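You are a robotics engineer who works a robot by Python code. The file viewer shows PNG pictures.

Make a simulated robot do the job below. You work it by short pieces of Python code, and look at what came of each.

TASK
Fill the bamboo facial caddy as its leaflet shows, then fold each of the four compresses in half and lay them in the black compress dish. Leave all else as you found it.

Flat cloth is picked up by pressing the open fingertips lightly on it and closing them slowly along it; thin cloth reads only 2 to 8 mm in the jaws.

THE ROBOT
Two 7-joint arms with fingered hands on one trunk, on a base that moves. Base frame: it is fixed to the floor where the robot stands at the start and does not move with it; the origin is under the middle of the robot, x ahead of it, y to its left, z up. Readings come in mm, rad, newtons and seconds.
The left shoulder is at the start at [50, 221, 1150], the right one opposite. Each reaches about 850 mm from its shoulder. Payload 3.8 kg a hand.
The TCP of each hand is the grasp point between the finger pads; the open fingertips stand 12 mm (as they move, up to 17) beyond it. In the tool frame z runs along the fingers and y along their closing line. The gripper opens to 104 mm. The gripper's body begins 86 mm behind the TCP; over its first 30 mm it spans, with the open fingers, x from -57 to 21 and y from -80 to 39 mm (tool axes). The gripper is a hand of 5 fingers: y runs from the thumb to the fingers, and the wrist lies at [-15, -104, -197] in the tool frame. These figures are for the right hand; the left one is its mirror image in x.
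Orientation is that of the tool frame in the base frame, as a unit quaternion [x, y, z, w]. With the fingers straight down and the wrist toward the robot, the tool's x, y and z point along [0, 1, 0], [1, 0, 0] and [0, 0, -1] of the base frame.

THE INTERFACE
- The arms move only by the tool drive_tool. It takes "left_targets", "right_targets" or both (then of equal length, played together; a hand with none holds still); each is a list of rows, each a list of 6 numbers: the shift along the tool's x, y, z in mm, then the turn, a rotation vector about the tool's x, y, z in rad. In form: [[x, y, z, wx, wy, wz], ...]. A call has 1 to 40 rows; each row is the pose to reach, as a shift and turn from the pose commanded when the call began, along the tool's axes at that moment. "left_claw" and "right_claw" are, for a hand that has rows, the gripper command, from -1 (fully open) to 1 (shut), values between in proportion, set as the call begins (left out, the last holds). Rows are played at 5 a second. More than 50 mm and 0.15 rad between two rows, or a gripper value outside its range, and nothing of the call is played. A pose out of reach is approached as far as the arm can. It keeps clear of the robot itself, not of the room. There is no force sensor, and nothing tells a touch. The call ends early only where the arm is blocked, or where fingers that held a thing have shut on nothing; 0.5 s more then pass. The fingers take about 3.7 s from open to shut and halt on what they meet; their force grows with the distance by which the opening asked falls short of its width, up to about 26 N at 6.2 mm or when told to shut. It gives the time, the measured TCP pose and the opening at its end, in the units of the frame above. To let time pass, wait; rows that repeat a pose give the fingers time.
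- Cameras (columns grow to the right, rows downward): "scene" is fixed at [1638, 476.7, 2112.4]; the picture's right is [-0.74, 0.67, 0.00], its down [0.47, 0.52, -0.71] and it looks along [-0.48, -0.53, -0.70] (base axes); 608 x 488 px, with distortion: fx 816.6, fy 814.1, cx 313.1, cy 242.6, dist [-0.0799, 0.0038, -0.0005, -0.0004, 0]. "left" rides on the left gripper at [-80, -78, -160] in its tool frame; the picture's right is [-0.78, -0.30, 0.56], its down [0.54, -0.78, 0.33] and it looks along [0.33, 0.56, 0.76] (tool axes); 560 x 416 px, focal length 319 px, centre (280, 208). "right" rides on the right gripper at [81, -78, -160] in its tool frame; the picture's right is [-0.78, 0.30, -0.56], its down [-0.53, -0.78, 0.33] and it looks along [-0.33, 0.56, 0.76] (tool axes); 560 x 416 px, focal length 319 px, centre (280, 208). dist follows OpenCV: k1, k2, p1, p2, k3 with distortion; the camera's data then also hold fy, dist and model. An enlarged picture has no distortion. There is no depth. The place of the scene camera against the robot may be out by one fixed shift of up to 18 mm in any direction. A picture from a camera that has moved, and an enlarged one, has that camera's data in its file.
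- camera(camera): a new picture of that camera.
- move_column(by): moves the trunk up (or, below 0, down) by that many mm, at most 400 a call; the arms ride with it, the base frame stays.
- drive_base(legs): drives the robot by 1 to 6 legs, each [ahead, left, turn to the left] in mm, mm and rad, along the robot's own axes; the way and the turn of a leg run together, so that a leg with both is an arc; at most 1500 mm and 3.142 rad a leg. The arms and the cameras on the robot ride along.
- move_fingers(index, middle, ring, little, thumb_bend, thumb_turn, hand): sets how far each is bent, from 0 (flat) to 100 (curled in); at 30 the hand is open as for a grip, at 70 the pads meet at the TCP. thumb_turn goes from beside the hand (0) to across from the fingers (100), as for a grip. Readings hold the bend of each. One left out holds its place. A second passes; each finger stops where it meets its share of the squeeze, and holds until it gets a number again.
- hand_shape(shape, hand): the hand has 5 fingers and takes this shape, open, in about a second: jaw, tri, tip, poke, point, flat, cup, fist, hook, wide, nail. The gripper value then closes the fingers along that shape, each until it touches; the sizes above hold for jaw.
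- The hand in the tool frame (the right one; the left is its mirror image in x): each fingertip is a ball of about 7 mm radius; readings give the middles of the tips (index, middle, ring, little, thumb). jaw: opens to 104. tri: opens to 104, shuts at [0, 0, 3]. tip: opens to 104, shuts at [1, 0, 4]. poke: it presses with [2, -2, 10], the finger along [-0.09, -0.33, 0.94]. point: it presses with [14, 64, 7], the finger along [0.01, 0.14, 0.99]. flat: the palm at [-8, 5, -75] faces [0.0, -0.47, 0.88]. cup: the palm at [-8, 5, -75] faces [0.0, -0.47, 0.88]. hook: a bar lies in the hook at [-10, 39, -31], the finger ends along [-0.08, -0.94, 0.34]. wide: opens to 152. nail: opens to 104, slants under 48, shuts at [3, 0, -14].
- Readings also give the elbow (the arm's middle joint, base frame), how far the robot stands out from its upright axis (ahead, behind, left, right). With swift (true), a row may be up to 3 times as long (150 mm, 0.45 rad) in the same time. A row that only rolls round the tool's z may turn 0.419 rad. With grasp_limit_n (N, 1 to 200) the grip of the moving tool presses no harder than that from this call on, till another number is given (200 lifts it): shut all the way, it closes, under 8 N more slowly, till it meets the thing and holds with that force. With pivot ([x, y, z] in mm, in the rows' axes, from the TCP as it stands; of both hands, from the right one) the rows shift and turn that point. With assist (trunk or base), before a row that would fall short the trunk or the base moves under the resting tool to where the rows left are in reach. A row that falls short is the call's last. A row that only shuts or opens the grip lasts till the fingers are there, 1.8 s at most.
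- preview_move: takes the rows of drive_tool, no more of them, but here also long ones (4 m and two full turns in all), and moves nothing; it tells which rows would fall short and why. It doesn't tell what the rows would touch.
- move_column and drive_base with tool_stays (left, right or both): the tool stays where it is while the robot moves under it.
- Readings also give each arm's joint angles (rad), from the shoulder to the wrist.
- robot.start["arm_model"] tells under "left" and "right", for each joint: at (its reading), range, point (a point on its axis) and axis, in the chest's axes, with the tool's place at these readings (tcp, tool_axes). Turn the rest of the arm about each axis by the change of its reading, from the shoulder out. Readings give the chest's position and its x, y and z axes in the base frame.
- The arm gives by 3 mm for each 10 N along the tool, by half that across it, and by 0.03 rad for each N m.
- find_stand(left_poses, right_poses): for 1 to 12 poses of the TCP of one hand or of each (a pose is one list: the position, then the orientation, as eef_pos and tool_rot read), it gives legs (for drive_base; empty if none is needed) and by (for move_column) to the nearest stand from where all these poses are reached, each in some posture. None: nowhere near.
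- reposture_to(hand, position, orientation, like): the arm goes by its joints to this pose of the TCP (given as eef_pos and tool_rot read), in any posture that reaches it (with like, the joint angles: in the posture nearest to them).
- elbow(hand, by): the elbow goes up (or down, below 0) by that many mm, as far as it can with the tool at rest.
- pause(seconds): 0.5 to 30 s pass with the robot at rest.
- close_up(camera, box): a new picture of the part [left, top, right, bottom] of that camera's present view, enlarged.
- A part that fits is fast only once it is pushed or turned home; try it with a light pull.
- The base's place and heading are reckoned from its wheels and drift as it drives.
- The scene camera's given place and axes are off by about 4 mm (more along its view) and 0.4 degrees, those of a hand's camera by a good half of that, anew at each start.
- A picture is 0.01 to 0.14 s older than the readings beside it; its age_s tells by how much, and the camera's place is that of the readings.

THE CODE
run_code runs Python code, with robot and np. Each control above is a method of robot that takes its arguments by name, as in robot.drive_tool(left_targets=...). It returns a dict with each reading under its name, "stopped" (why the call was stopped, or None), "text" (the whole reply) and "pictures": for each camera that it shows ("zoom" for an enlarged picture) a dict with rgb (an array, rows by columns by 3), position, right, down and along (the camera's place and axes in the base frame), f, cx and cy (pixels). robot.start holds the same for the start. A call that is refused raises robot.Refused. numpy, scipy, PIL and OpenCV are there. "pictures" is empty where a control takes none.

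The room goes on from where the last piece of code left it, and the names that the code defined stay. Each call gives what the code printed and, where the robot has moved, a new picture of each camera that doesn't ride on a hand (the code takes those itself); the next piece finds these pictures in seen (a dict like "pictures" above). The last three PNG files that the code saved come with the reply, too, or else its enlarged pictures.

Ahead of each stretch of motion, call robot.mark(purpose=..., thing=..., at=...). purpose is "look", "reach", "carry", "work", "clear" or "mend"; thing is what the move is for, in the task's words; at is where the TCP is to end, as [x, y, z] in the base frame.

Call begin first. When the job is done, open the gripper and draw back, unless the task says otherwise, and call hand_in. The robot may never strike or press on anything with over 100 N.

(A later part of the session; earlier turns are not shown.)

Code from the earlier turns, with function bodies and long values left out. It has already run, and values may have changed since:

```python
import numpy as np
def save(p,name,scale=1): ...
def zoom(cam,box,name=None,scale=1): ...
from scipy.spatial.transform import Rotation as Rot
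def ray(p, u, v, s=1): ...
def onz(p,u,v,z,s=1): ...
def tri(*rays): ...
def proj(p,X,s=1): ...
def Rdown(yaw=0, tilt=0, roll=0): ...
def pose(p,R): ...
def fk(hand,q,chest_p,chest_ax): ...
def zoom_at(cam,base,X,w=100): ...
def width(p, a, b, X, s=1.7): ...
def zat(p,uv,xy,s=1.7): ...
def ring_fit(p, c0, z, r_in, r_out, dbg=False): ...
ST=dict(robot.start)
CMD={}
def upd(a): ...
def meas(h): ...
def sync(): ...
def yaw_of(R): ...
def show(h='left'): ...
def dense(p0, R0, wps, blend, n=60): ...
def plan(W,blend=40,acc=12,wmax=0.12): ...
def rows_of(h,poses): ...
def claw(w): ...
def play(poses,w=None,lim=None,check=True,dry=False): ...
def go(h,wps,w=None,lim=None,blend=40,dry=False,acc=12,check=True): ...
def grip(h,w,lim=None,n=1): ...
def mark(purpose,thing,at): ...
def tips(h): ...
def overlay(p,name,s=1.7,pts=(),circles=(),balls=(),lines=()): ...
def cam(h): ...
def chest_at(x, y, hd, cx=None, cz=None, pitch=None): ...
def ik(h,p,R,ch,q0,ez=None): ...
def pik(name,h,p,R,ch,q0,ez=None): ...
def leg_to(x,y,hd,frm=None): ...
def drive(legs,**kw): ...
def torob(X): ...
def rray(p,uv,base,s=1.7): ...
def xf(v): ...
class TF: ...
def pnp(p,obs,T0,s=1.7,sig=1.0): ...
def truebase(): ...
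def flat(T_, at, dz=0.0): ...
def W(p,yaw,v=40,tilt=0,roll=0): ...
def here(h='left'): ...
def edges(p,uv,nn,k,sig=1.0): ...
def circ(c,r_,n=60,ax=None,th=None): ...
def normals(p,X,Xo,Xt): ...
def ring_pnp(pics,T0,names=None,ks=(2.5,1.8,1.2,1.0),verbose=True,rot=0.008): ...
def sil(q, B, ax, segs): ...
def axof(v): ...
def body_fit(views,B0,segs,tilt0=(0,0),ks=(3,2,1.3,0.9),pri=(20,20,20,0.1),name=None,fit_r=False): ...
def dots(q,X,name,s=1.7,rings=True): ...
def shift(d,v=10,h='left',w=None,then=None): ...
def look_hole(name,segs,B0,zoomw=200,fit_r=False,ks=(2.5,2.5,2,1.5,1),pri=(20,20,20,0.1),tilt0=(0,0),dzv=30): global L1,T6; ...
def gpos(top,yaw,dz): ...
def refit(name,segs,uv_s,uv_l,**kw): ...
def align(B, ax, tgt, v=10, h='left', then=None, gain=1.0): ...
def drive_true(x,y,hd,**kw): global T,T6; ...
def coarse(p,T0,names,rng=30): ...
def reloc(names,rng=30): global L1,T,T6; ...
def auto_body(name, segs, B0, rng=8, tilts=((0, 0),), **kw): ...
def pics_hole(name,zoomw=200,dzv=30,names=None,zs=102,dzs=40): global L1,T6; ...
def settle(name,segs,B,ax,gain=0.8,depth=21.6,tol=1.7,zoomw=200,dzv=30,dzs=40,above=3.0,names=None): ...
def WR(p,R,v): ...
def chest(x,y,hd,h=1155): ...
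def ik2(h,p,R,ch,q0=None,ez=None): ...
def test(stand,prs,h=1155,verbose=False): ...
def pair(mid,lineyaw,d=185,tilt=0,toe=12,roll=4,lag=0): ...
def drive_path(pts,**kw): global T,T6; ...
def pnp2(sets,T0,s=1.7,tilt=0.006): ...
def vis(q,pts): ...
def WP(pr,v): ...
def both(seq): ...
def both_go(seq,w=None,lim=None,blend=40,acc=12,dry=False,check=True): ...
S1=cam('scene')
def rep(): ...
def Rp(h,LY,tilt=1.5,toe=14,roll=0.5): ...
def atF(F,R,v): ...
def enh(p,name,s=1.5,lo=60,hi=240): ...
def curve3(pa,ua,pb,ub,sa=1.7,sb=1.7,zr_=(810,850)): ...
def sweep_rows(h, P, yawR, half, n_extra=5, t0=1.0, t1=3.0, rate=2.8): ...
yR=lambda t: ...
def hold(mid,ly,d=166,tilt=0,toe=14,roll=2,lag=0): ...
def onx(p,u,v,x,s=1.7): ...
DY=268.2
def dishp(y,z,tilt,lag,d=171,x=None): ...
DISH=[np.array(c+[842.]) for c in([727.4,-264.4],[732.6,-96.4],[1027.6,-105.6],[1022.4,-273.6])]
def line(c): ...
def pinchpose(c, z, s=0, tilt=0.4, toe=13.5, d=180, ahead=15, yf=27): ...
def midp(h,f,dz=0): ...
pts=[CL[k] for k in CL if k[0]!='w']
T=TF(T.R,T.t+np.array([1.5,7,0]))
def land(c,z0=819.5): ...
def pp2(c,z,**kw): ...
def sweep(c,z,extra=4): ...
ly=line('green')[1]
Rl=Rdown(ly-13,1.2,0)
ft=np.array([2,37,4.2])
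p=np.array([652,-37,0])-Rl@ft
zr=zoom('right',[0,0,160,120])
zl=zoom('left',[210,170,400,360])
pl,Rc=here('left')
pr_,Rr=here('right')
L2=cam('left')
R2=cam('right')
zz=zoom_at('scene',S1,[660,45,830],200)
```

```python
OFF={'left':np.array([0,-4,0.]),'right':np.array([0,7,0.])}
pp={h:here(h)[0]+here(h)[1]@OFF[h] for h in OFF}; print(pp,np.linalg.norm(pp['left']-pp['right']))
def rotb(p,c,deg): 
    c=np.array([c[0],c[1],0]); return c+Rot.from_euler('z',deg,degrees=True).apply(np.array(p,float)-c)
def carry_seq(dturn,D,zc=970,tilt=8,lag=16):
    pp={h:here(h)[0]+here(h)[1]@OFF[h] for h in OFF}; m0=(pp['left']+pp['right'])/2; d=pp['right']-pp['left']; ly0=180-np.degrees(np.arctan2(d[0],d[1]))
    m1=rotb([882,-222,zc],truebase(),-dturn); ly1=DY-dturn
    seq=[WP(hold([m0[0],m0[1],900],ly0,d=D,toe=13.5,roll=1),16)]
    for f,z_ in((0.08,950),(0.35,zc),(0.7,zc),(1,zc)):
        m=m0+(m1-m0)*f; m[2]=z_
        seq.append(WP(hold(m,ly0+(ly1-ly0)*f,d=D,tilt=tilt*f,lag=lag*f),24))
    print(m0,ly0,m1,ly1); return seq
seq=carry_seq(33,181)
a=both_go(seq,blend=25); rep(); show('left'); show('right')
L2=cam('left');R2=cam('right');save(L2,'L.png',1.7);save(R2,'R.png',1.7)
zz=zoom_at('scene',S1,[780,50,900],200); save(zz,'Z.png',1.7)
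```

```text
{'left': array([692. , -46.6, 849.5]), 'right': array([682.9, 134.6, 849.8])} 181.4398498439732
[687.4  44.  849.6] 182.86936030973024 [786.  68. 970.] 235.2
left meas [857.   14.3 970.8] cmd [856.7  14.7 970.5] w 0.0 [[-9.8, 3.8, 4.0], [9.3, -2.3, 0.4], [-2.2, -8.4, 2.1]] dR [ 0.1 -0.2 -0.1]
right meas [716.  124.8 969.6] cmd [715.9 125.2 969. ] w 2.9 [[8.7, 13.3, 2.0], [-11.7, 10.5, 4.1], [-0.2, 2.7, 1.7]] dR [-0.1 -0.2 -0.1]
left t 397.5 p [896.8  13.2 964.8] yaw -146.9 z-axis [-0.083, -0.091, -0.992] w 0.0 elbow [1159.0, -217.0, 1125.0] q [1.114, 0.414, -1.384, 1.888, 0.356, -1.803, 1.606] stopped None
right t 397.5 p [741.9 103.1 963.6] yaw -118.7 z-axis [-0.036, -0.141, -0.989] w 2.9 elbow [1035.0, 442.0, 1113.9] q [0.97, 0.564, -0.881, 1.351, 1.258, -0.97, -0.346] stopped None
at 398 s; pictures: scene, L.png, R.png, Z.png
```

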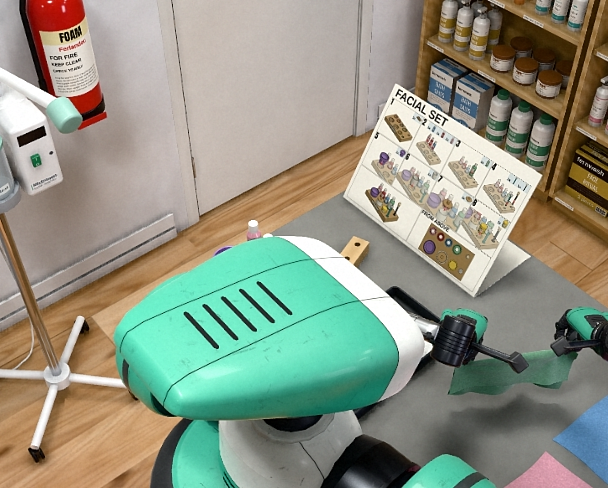

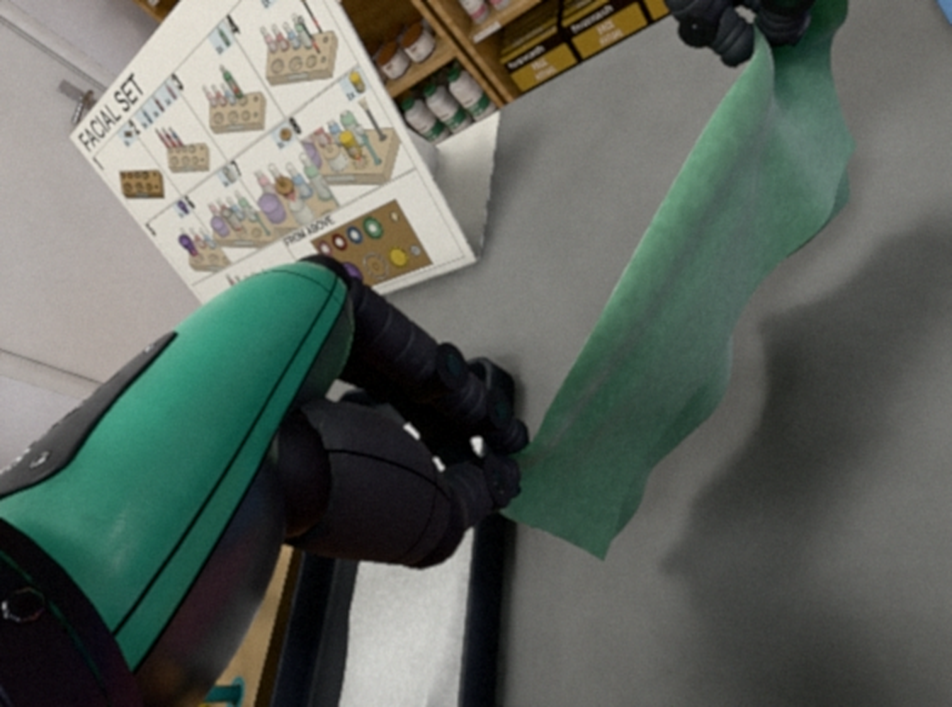

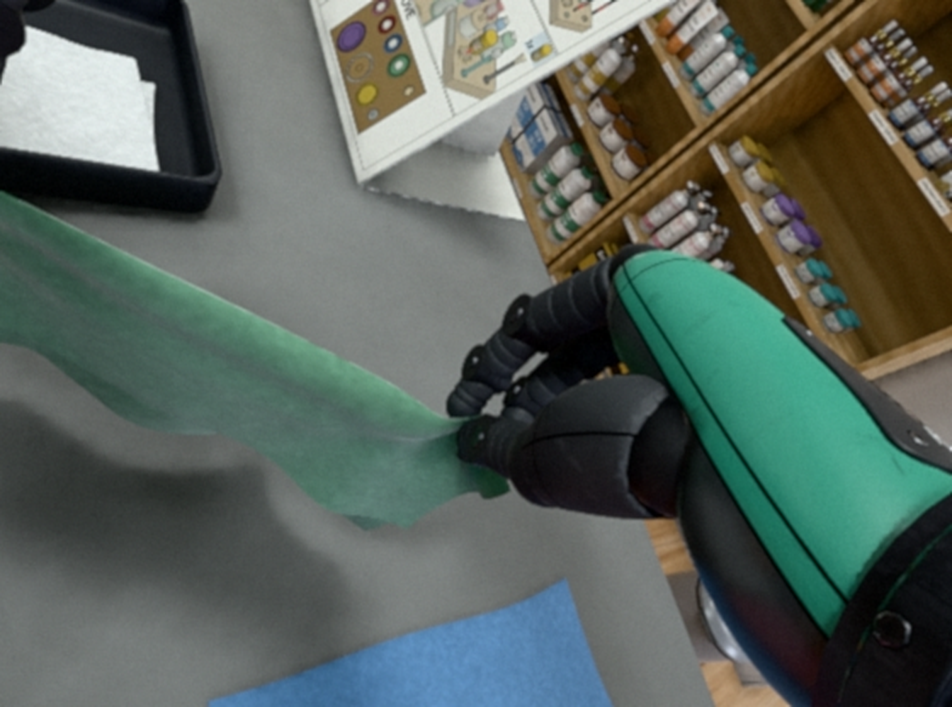

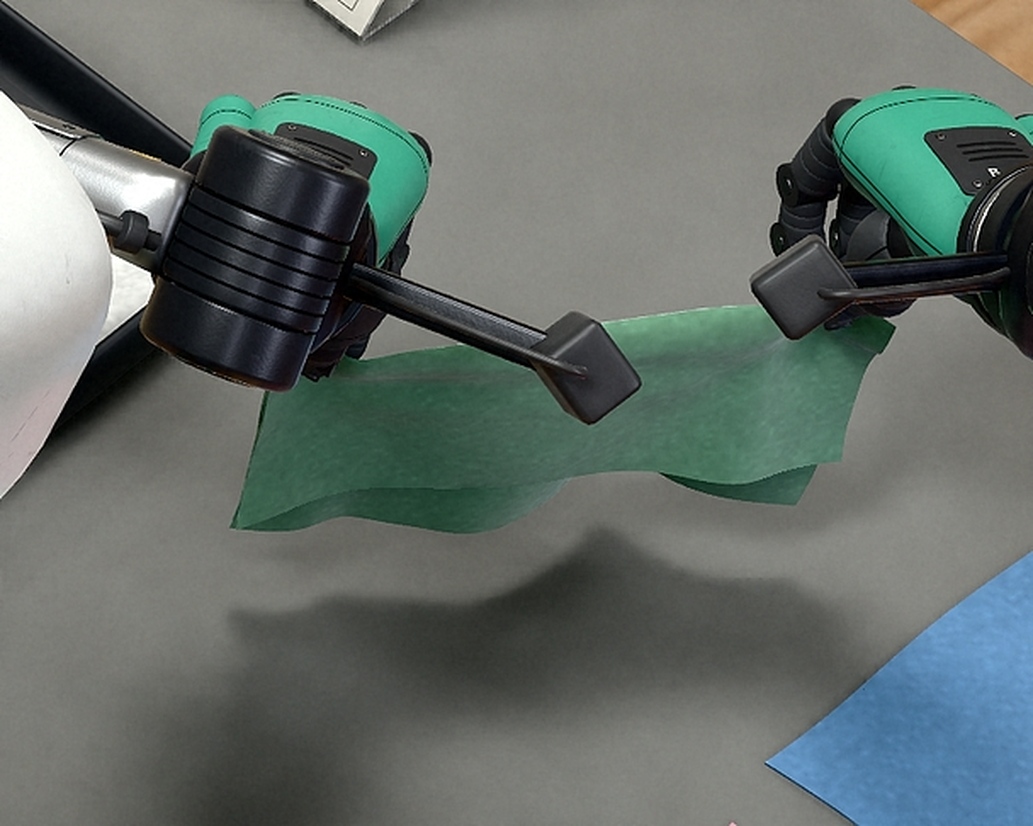

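```python
mark('carry','green compress',T.inv()([792,-135,840]))
a=drive_path([(1322,78,218-360)]); rep()
R2=cam('right');L2=cam('left')
overlay(T.cam(L2),'L.png',pts=pts,lines=[DISH+DISH[:1]]); overlay(T.cam(R2),'R.png',pts=pts,lines=[DISH+DISH[:1]])
```

```text
[[4.02, 6.05, 0.58]]
base [1352.1, 144.1, -2.375] stands [660.0, 370.0, 370.0, 440.0] chest [1362.3, 151.6, 1256.5] stopped None
true base guess [np.float64(1322.0), np.float64(78.0), np.float64(-142.0)]
left meas [ 965.1 -239.8  970.2] cmd [ 965.1 -239.8  970.2] w 0.0 [[-10.5, 3.8, 4.7], [9.3, -2.3, 0.4], [-2.2, -7.0, 2.9]] dR [0. 0. 0.]
right meas [ 787.  -223.9  969.8] cmd [ 787.  -223.9  969.8] w 2.9 [[8.7, 13.3, 2.0], [-11.7, 10.5, 4.1], [-0.7, 4.0, 2.3]] dR [0. 0. 0.]
at 402 s; pictures: scene, L.png, R.png
```

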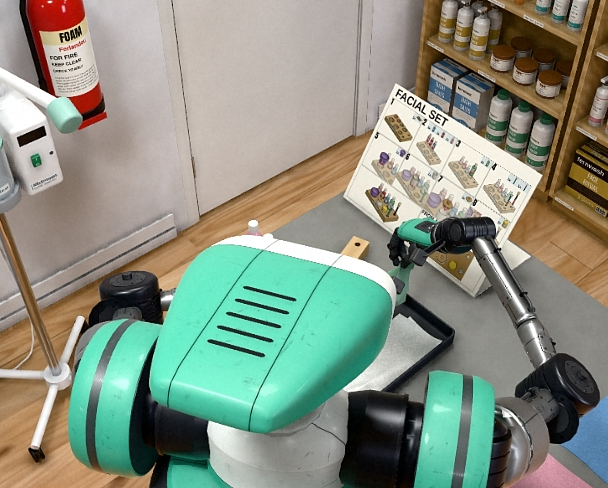

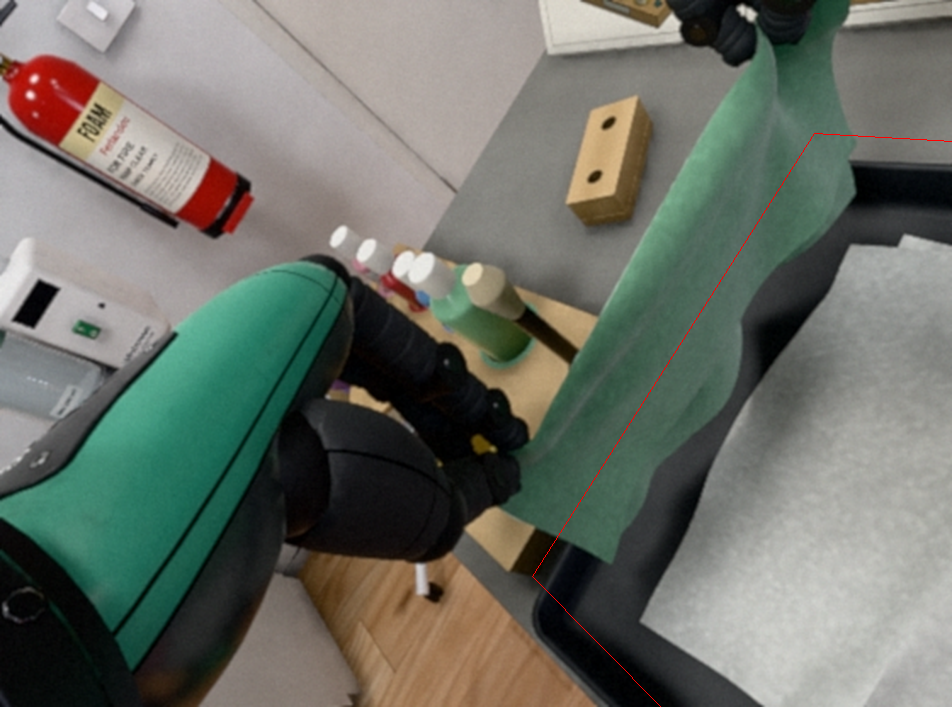

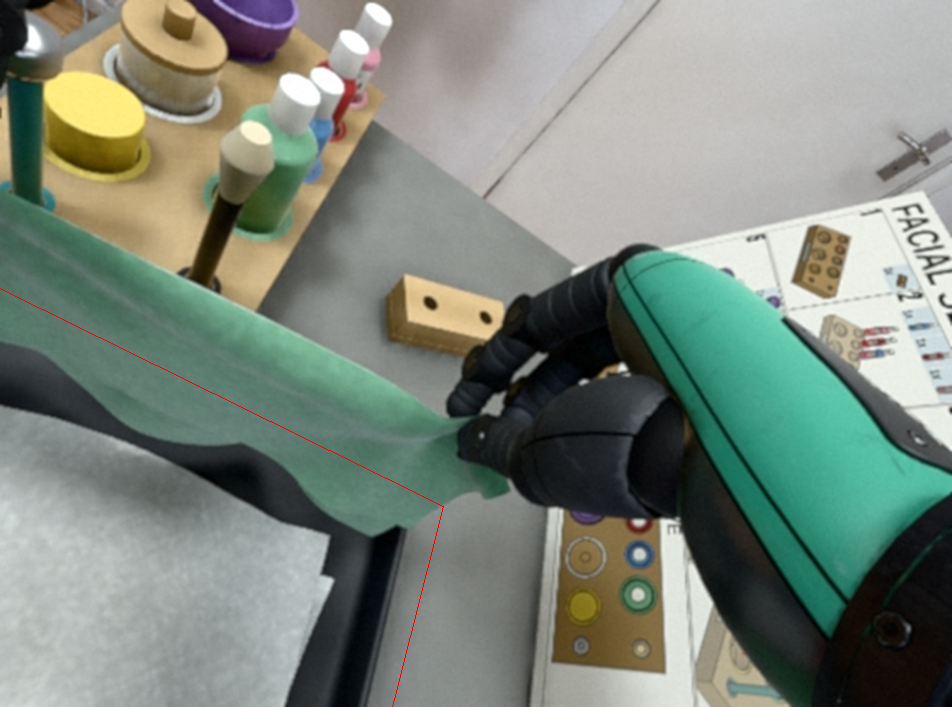

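```python
cl=T.cam(L2);cr=T.cam(R2)
print([onz(cl,*uv,819,1.7) for uv in[(641,622),(850,244),(905,235)]],[onz(cr,*uv,819,1.7) for uv in[(329,535),(333,577)]])
print('dish end rim',[onz(cr,*uv,842,1.7) for uv in[(404,530),(358,700)]],[onz(cl,*uv,842,1.7) for uv in[(860,162),(950,163),(537,600),(533,630),(610,705)]])
```

```text
[array([1007. , -220.5,  819. ]), array([ 778.2, -226.3,  819. ]), array([ 768.2, -205.4,  819. ])] [array([ 781.6, -232.2,  819. ]), array([ 771.7, -212.3,  819. ])]
dish end rim [array([ 748.2, -242. ,  842. ]), array([ 748.9, -159.5,  842. ])] [array([ 744.1, -234. ,  842. ]), array([ 741.4, -197.1,  842. ]), array([1029.8, -264. ,  842. ]), array([1042.9, -257.1,  842. ]), array([1040.9, -205.4,  842. ])]
at 402 s; pictures: none, as the robot has not moved
```

```python
D=181
lay=[WP(hold([885,-243,952],DY,d=D,tilt=9,lag=16),12),WP(hold([888,-143,849],DY,d=D,tilt=12,lag=16),12),WP(hold([888,-135,841],DY,d=D,tilt=12,lag=16),6)]
a=both_go(lay,blend=12); rep()
R2=cam('right');L2=cam('left'); save(L2,'L.png',1.7);save(R2,'R.png',1.7)
```

```text
left meas [ 976.6 -140.6  842.1] cmd [ 976.3 -141.2  841.7] w 0.0 [[-9.2, 4.0, 5.1], [9.3, -2.3, 0.4], [-2.2, -7.0, 2.9]] dR [-0.1 -0.4  0.2]
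right meas [ 798.4 -125.   839.3] cmd [ 798.  -125.3  839.5] w 2.9 [[8.7, 13.3, 2.0], [-11.7, 10.5, 4.1], [-0.7, 4.0, 2.3]] dR [-0.1  0.3 -0.2]
at 405 s; pictures: scene, L.png, R.png
```

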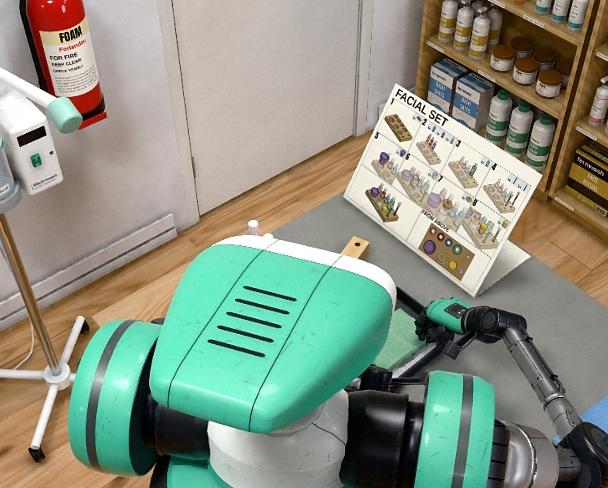

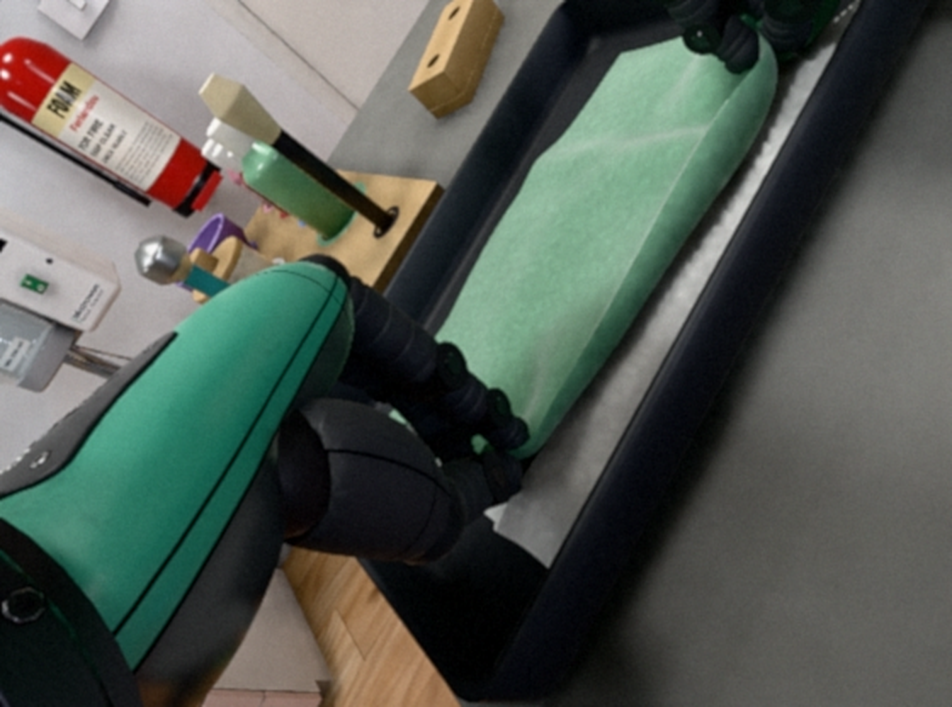

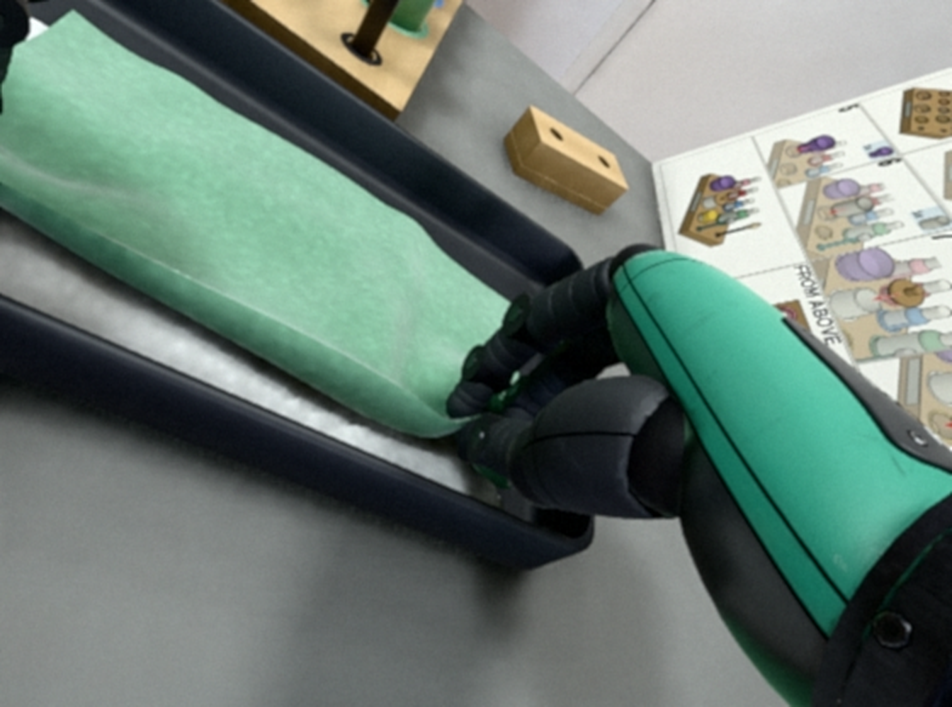

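```python
mark('clear','green compress',T.inv()([795,-130,925]))
pl,Rl_=here('left'); pr_,Rr_=here('right')
poses={'left':[WR(pl+[0,0,3*min(1,i/2)],Rl_,5)[:2] for i in range(1,4)],'right':[WR(pr_+np.array([0,-9,6])*min(1,i/2),Rr_,5)[:2] for i in range(1,4)]}
a=play(poses,w=16); rep()
OFF={'left':np.zeros(3),'right':np.zeros(3)}
up=[WP(hold([888,-138,868],DY,d=183,tilt=12,lag=16),10),WP(hold([886,-125,930],DY-6,d=190,tilt=8,lag=12),25)]
a=both_go(up,blend=12); rep()
R2=cam('right');L2=cam('left'); save(L2,'L.png',1.7);save(R2,'R.png',1.7)
```

```text
left meas [ 975.8 -140.5  844.9] cmd [ 976.3 -141.2  844.7] w 14.7 [[-9.6, 15.1, 3.9], [9.5, 14.6, 5.0], [0.3, -17.2, 2.8]] dR [-0.1 -0.3  0.2]
right meas [ 797.8 -134.   845.3] cmd [ 798.  -134.3  845.5] w 15.7 [[8.5, 15.8, 4.1], [-7.6, 16.0, 3.9], [0.2, -17.3, 4.0]] dR [ 0.   0.1 -0.2]
left meas [ 980.7 -137.8  930.6] cmd [ 980.1 -137.9  930. ] w 14.2 [[-9.6, 15.1, 3.9], [9.5, 14.6, 5.0], [0.3, -15.9, 3.3]] dR [ 0.1 -0.2 -0.1]
right meas [ 791.6 -111.8  929.7] cmd [ 791.9 -112.1  930. ] w 15.2 [[8.5, 15.8, 4.1], [-7.6, 16.0, 3.9], [-0.1, -16.1, 3.2]] dR [-0.2 -0.   0.1]
at 408 s; pictures: scene, L.png, R.png
```

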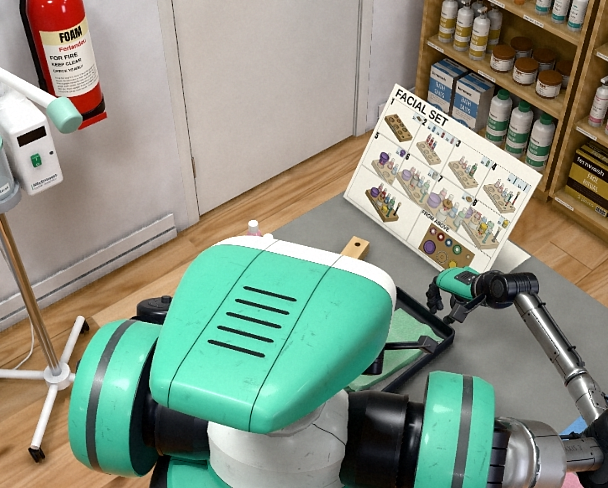

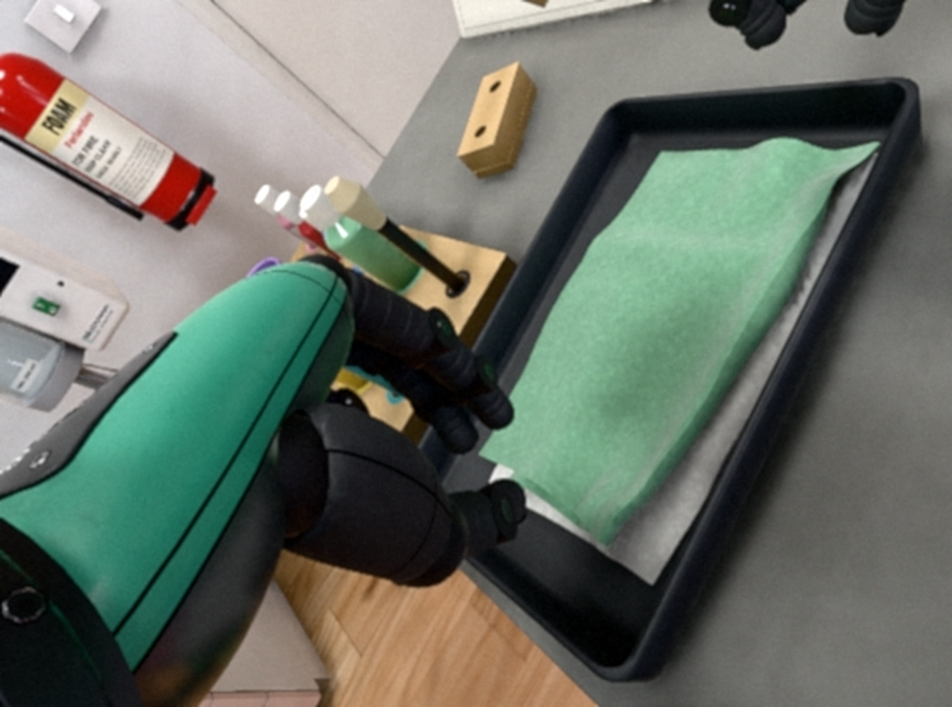

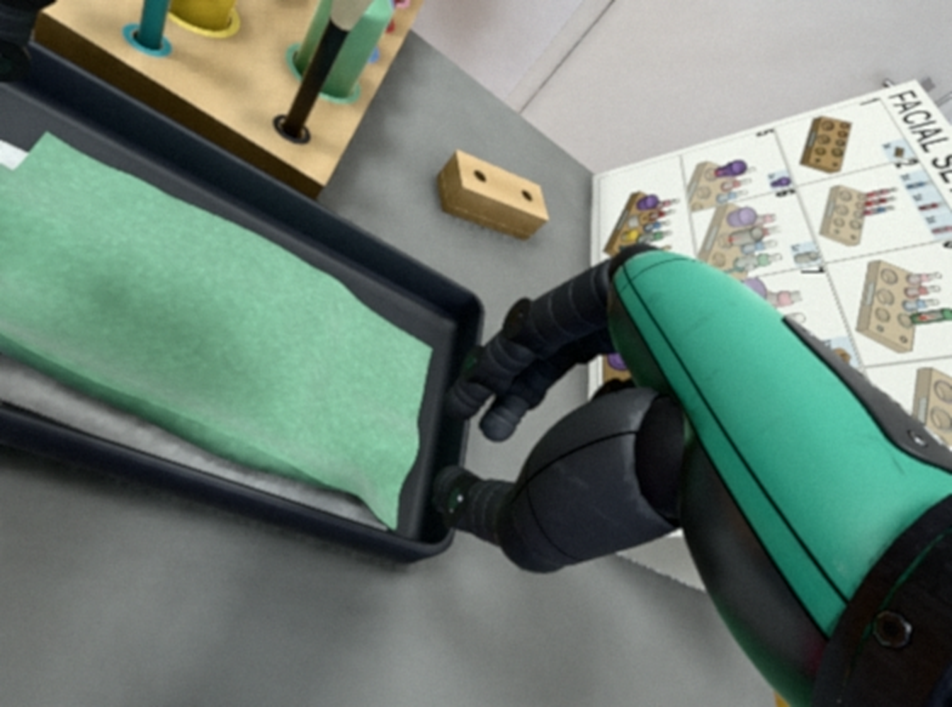

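```python
cl=T.cam(L2);cr=T.cam(R2)
print('L',[onz(cl,*uv,824,1.7)[:2] for uv in[(480,455),(608,545),(661,153),(878,143),(596,238),(740,370),(530,365)]])
print('R',[onz(cr,*uv,824,1.7)[:2] for uv in[(47,133),(431,349),(393,530),(340,280),(200,420),(190,205)]])
z=zoom('right',[0,60,90,150]); enh(z,'R.png',1.5,lo=0,hi=220)
z=zoom('left',[270,250,390,340]); enh(z,'L.png',1.5,lo=0,hi=220)
z=zoom('right',[190,180,290,320]); enh(z,'Z.png',1.5,lo=0,hi=220)
```

```text
L [array([ 994.5, -232.8]), array([ 993.8, -133.5]), array([ 772.2, -229.2]), array([ 761.8, -113.5]), array([ 838.2, -240.5]), array([ 890.7, -118.8]), array([ 930.9, -234.5])]
R [array([ 997.5, -243.5]), array([ 770.4, -237.3]), array([ 767. , -118.2]), array([ 839.9, -251.8]), array([ 872.7, -134.6]), array([ 928.9, -247. ])]
at 408 s; pictures: R.png, L.png, Z.png
```

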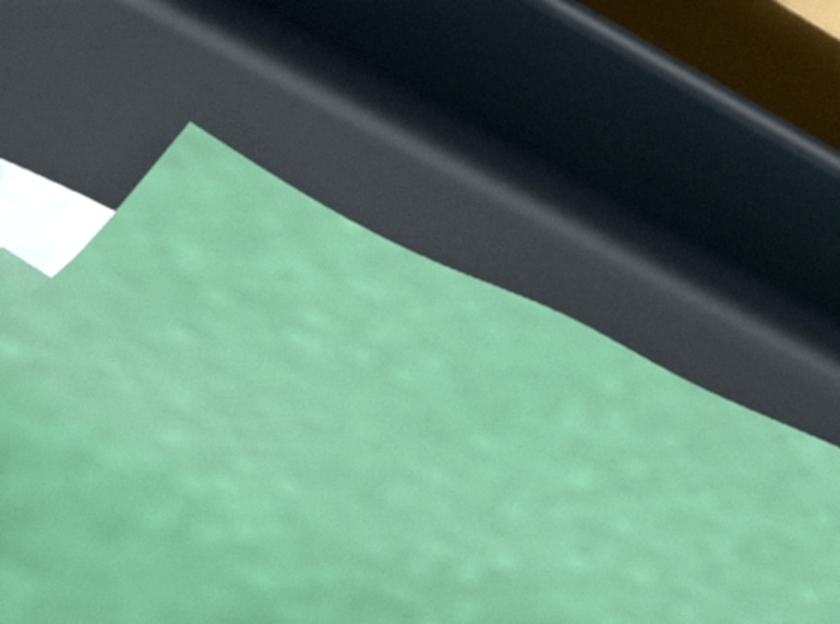

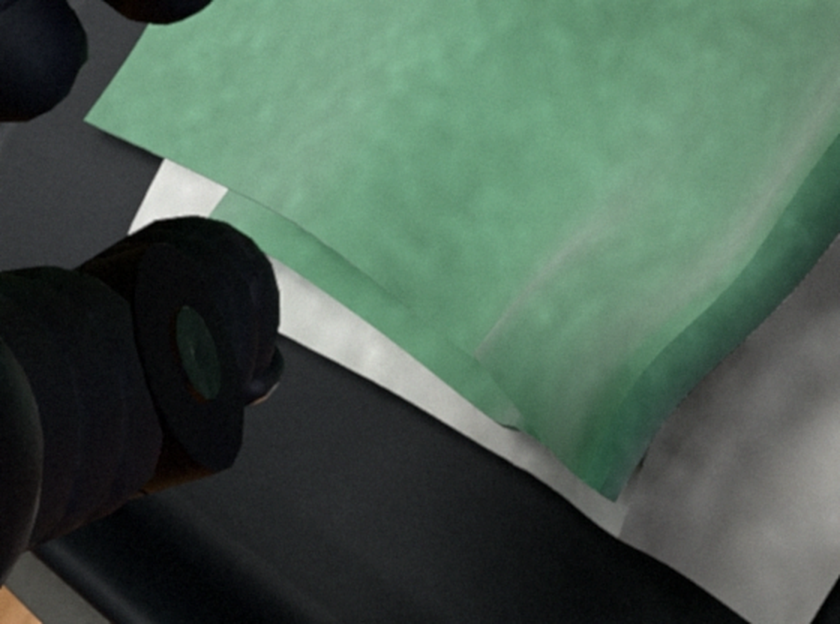

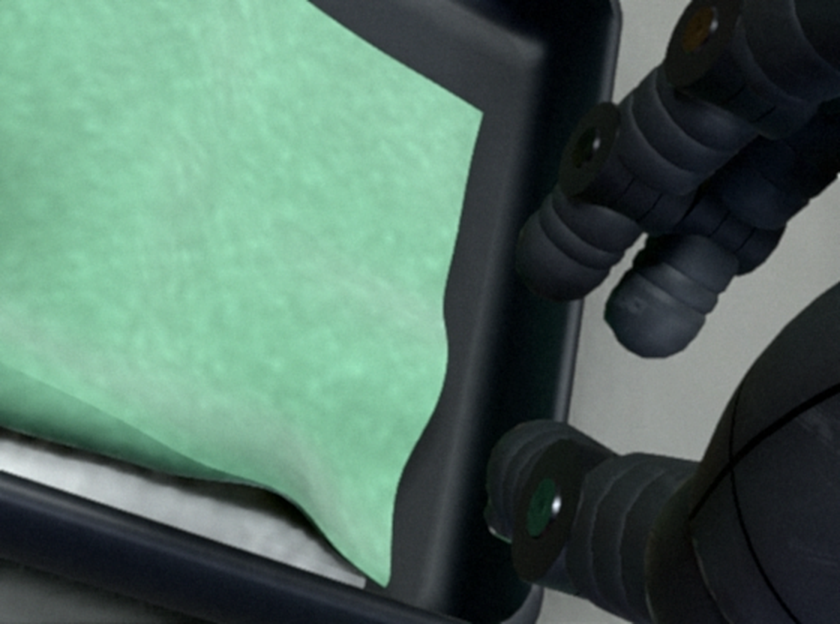

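```python
z=zoom('left',[270,250,390,340]); c=T.cam(z)
for n,uv in[('top',(85,122)),('bot',(207,218)),('white edge',(163,160)),('white corner',(125,240)),('fold',(615,498))]: print(n,onz(c,*uv,821,1.5)[:2])
z=zoom('right',[0,60,90,150]); c=T.cam(z)
for n,uv in[('top',(190,122)),('bot',(0,247)),('bot edge',(52,276)),('white edge',(115,211))]: print(n,onz(c,*uv,821,1.5)[:2])
z=zoom('left',[370,60,540,190]); enh(z,'L.png',1.7,lo=0,hi=220)
zz=zoom_at('scene',S1,[790,-170,825],70); enh(zz,'Z.png',1.5,lo=0,hi=220)
```

```text
top [ 995.2 -235.9]
bot [ 996.2 -206.8]
white edge [ 993.1 -219.1]
white corner [1005.8 -217.7]
fold [ 994.8 -133.9]
top [ 999.2 -246.6]
bot [1001.5 -216.2]
bot edge [ 996.1 -215.9]
white edge [ 997.  -228.7]
at 408 s; pictures: L.png, Z.png
```

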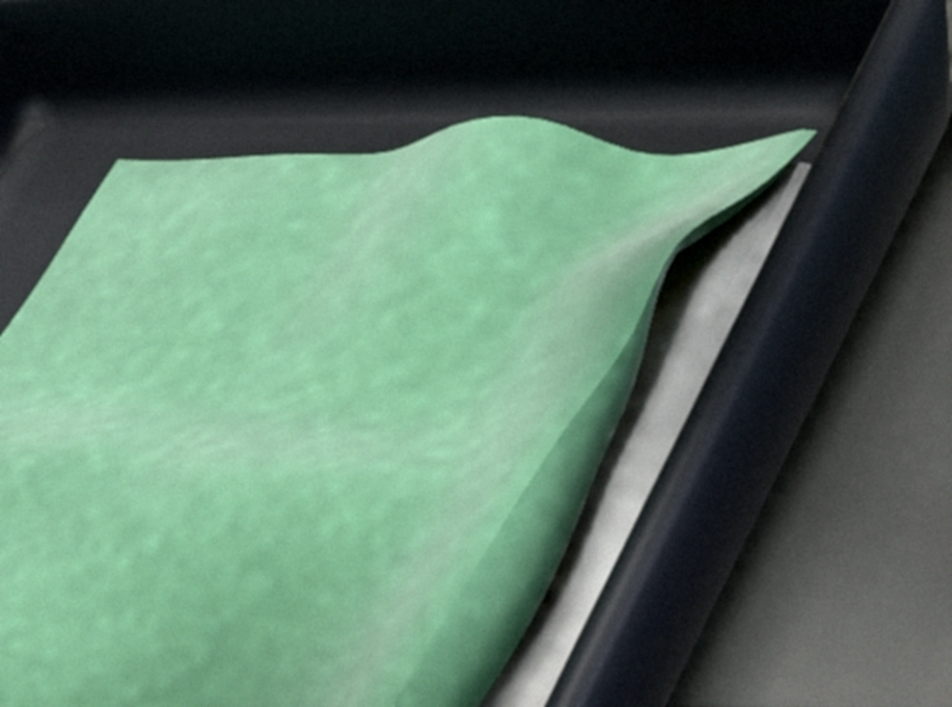

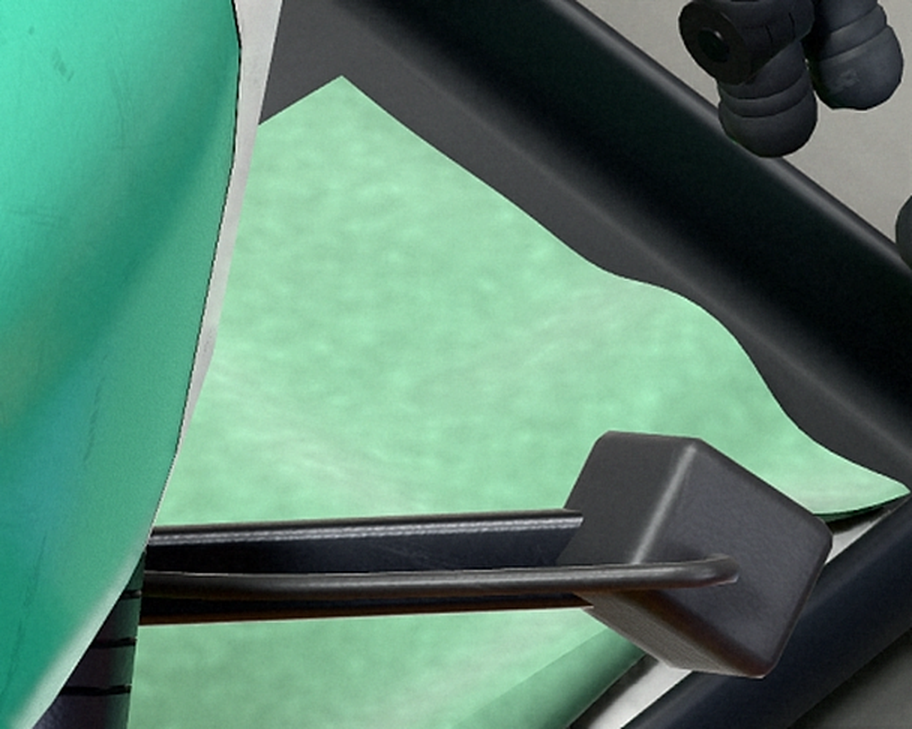

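```python
ft=np.array([0,39.5,4.2]); Rl=Rdown(260,-14,0)
wps=[atF([962,-224,880],Rl,25),atF([962,-230,834],Rl,12),atF([962,-230,824],Rl,4)]
mark('mend','green compress',atF([962,-214,822],Rl,4)[0])
go('left',wps+[atF([962,-214,820],Rl,4)],dry=True,blend=15)
a=go('left',wps,w=64,blend=15); rep(); print([T(t) for t in tips('left')[[0,1,4]]])
z=zoom('left',[190,110,390,300]); enh(z,'L.png',1.5,lo=0,hi=200)
R2=cam('right'); save(R2,'R.png',1.7)
```

```text
21 rows every row is in reach
left fingertips at the last pose, as now bent (base frame): [[1017.0, -159.0, 820.0], [1035.0, -160.0, 820.0], [1052.0, -154.0, 884.0], [1064.0, -156.0, 890.0], [1028.0, -130.0, 829.0]]
left meas [ 968.1 -193.   837.6] cmd [ 968.5 -193.3  837.6] w 65.9 [[-8.4, 38.1, 3.8], [9.4, 39.4, 3.9], [-0.2, -40.1, 2.7]] dR [-0.2  0.2  0.2]
right meas [ 791.7 -112.1  929.3] cmd [ 791.9 -112.1  930. ] w 15.2 [[8.5, 15.8, 4.1], [-7.6, 16.0, 3.9], [-0.1, -16.1, 3.2]] dR [-0.3  0.1  0. ]
[array([ 953.5, -227.1,  824.8]), array([ 970.8, -231.4,  824.4]), array([ 974.9, -154. ,  844.5])]
at 412 s; pictures: scene, L.png, R.png
```

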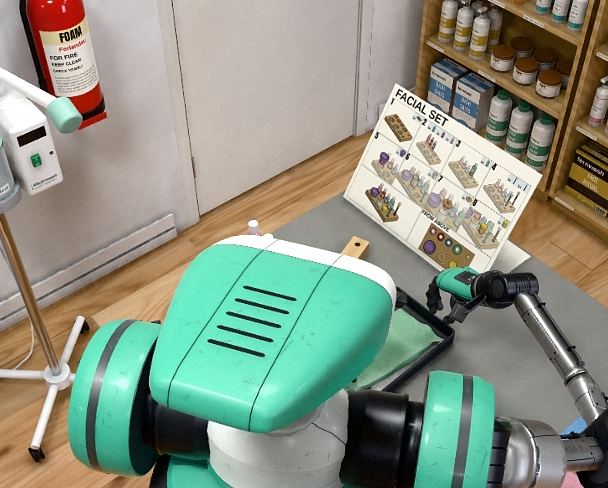

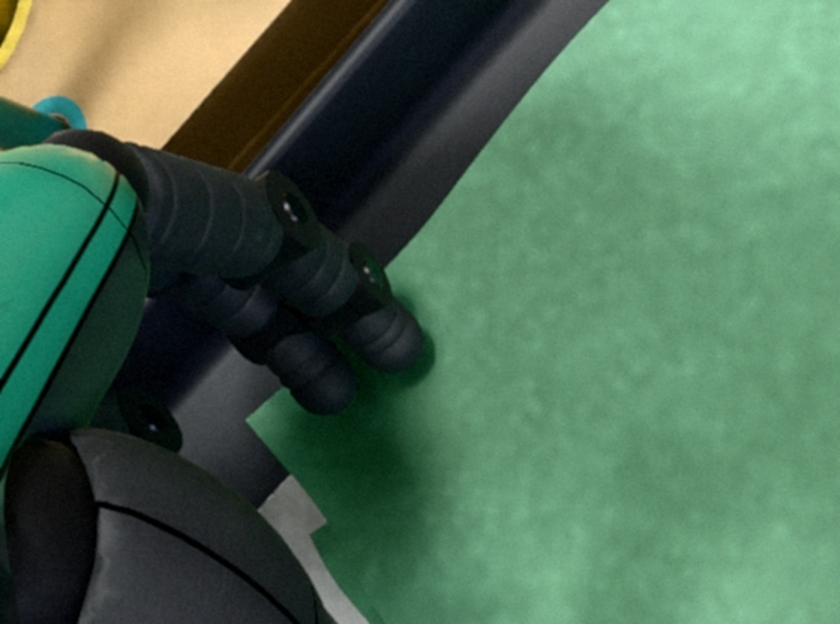

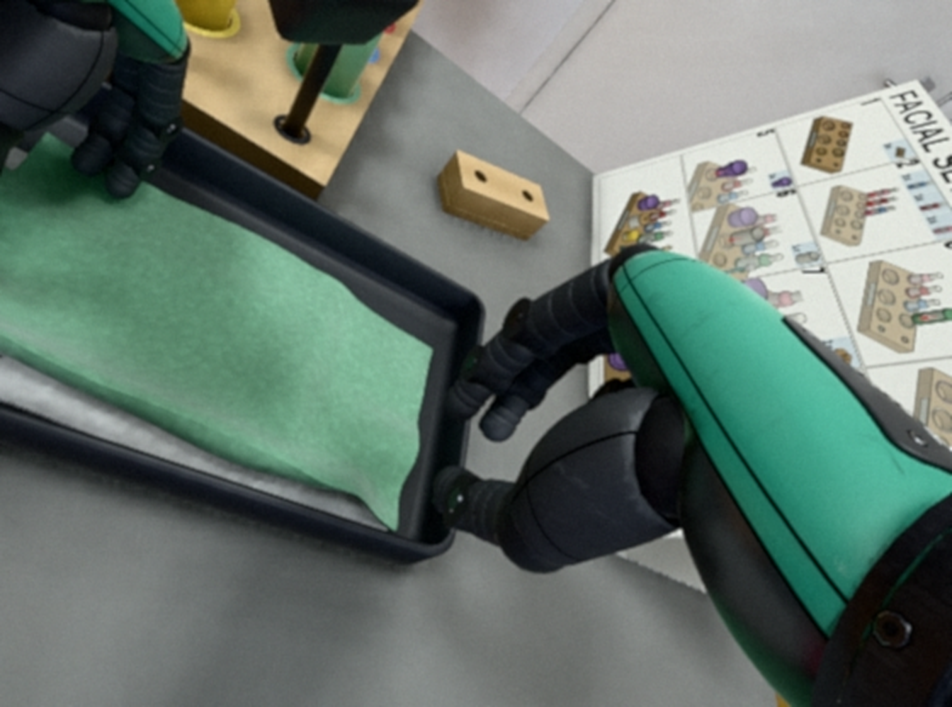

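```python
go('left',[atF([962,-231,820.4],Rl,4)],check=False); rep()
dz=T(meas('left')[0])[2]-T(CMD['left'][0])[2]
zt=820.4+dz-1.8; print(dz,zt)
go('left',[atF([962,-230,zt],Rl,3),atF([962.5,-213,zt],Rl,4)],check=False,blend=1); rep()
z=zoom('left',[190,110,390,300]); enh(z,'L.png',1.5,lo=0,hi=200)
R2=cam('right'); save(R2,'R.png',1.7)
```

```text
left meas [ 968.5 -194.   834.7] cmd [ 968.5 -194.3  834. ] w 65.8 [[-8.4, 38.1, 3.8], [9.4, 39.4, 3.9], [-0.2, -40.1, 2.7]] dR [-0.2  0.1  0.2]
right meas [ 791.9 -112.1  929.5] cmd [ 791.9 -112.1  930. ] w 15.2 [[8.5, 15.8, 4.1], [-7.6, 16.0, 3.9], [-0.1, -16.1, 3.2]] dR [-0.3  0.1  0. ]
0.6688430734541271 819.2688430734541
left meas [ 969.3 -177.   833.9] cmd [ 969.  -176.3  832.9] w 65.8 [[-8.3, 38.3, 4.1], [9.5, 39.9, 3.5], [-0.2, -40.1, 2.7]] dR [-0.4  0.1  0.1]
right meas [ 791.9 -112.   929.5] cmd [ 791.9 -112.1  930. ] w 15.2 [[8.5, 15.8, 4.1], [-7.6, 16.0, 3.9], [-0.1, -16.1, 3.2]] dR [-0.3  0.1  0. ]
at 414 s; pictures: scene, L.png, R.png
```

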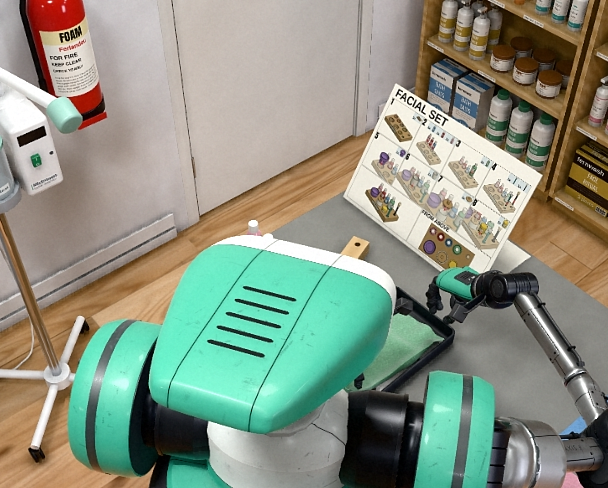

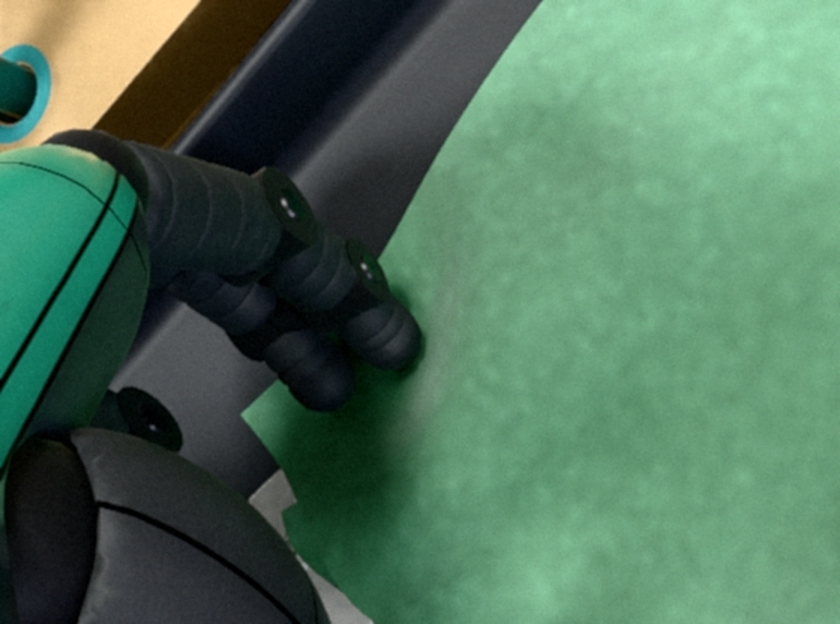

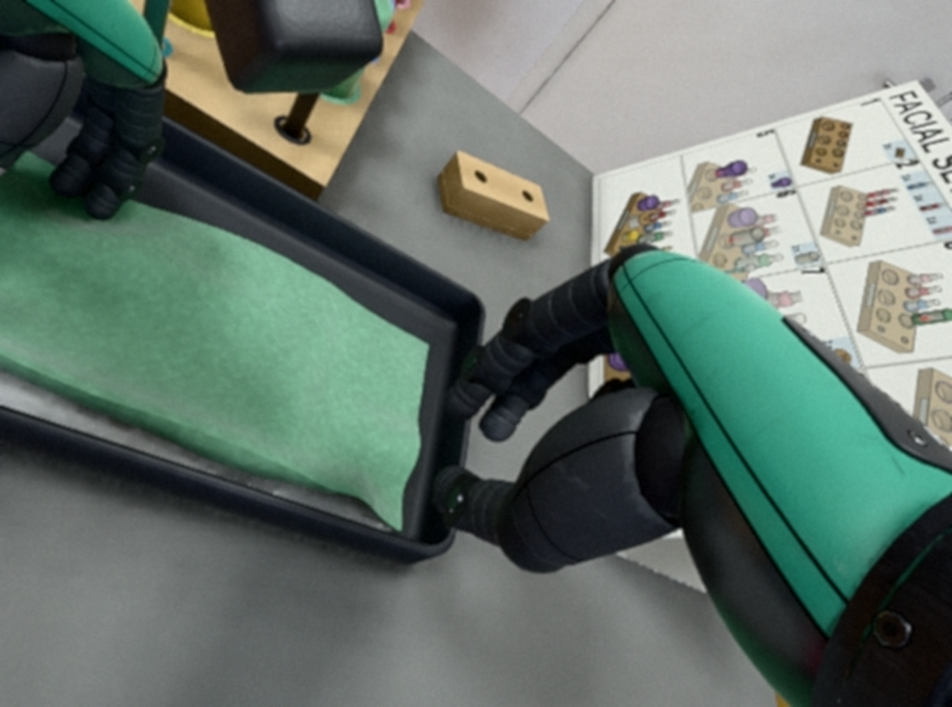

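```python
pl,Rc=here('left')
mark('clear','green compress',T.inv()([980,-138,930]))
go('left',[WR(pl+[0,0,22],Rc,10),WR([980,-138,930],hold([886,-125,930],DY-6,d=190,tilt=8,lag=12)['left'][1],25)],blend=12,w=36); rep()
R2=cam('right');L2=cam('left'); save(L2,'L.png',1.7)
z=zoom('left',[270,250,410,360]); enh(z,'Z.png',1.5,lo=0,hi=220); zl=z
z=zoom('right',[0,60,90,150]); enh(z,'R.png',1.5,lo=0,hi=220); zr=z
```

```text
STOPPED stopped in row 4 (left hand): the held thing left the tool; the commanded pose is now the measured one
left meas [ 970.1 -172.7  861. ] cmd [ 970.1 -172.7  861. ] w 35.5 [[-8.2, 24.8, 4.8], [9.3, 25.4, 3.1], [0.0, -25.2, 2.9]] dR [0. 0. 0.]
right meas [ 791.8 -112.   929.5] cmd [ 791.8 -112.   929.5] w 15.2 [[8.5, 15.8, 4.1], [-7.6, 16.0, 3.9], [-0.1, -16.1, 3.2]] dR [0. 0. 0.]
at 415 s; pictures: scene, L.png, Z.png, R.png
```

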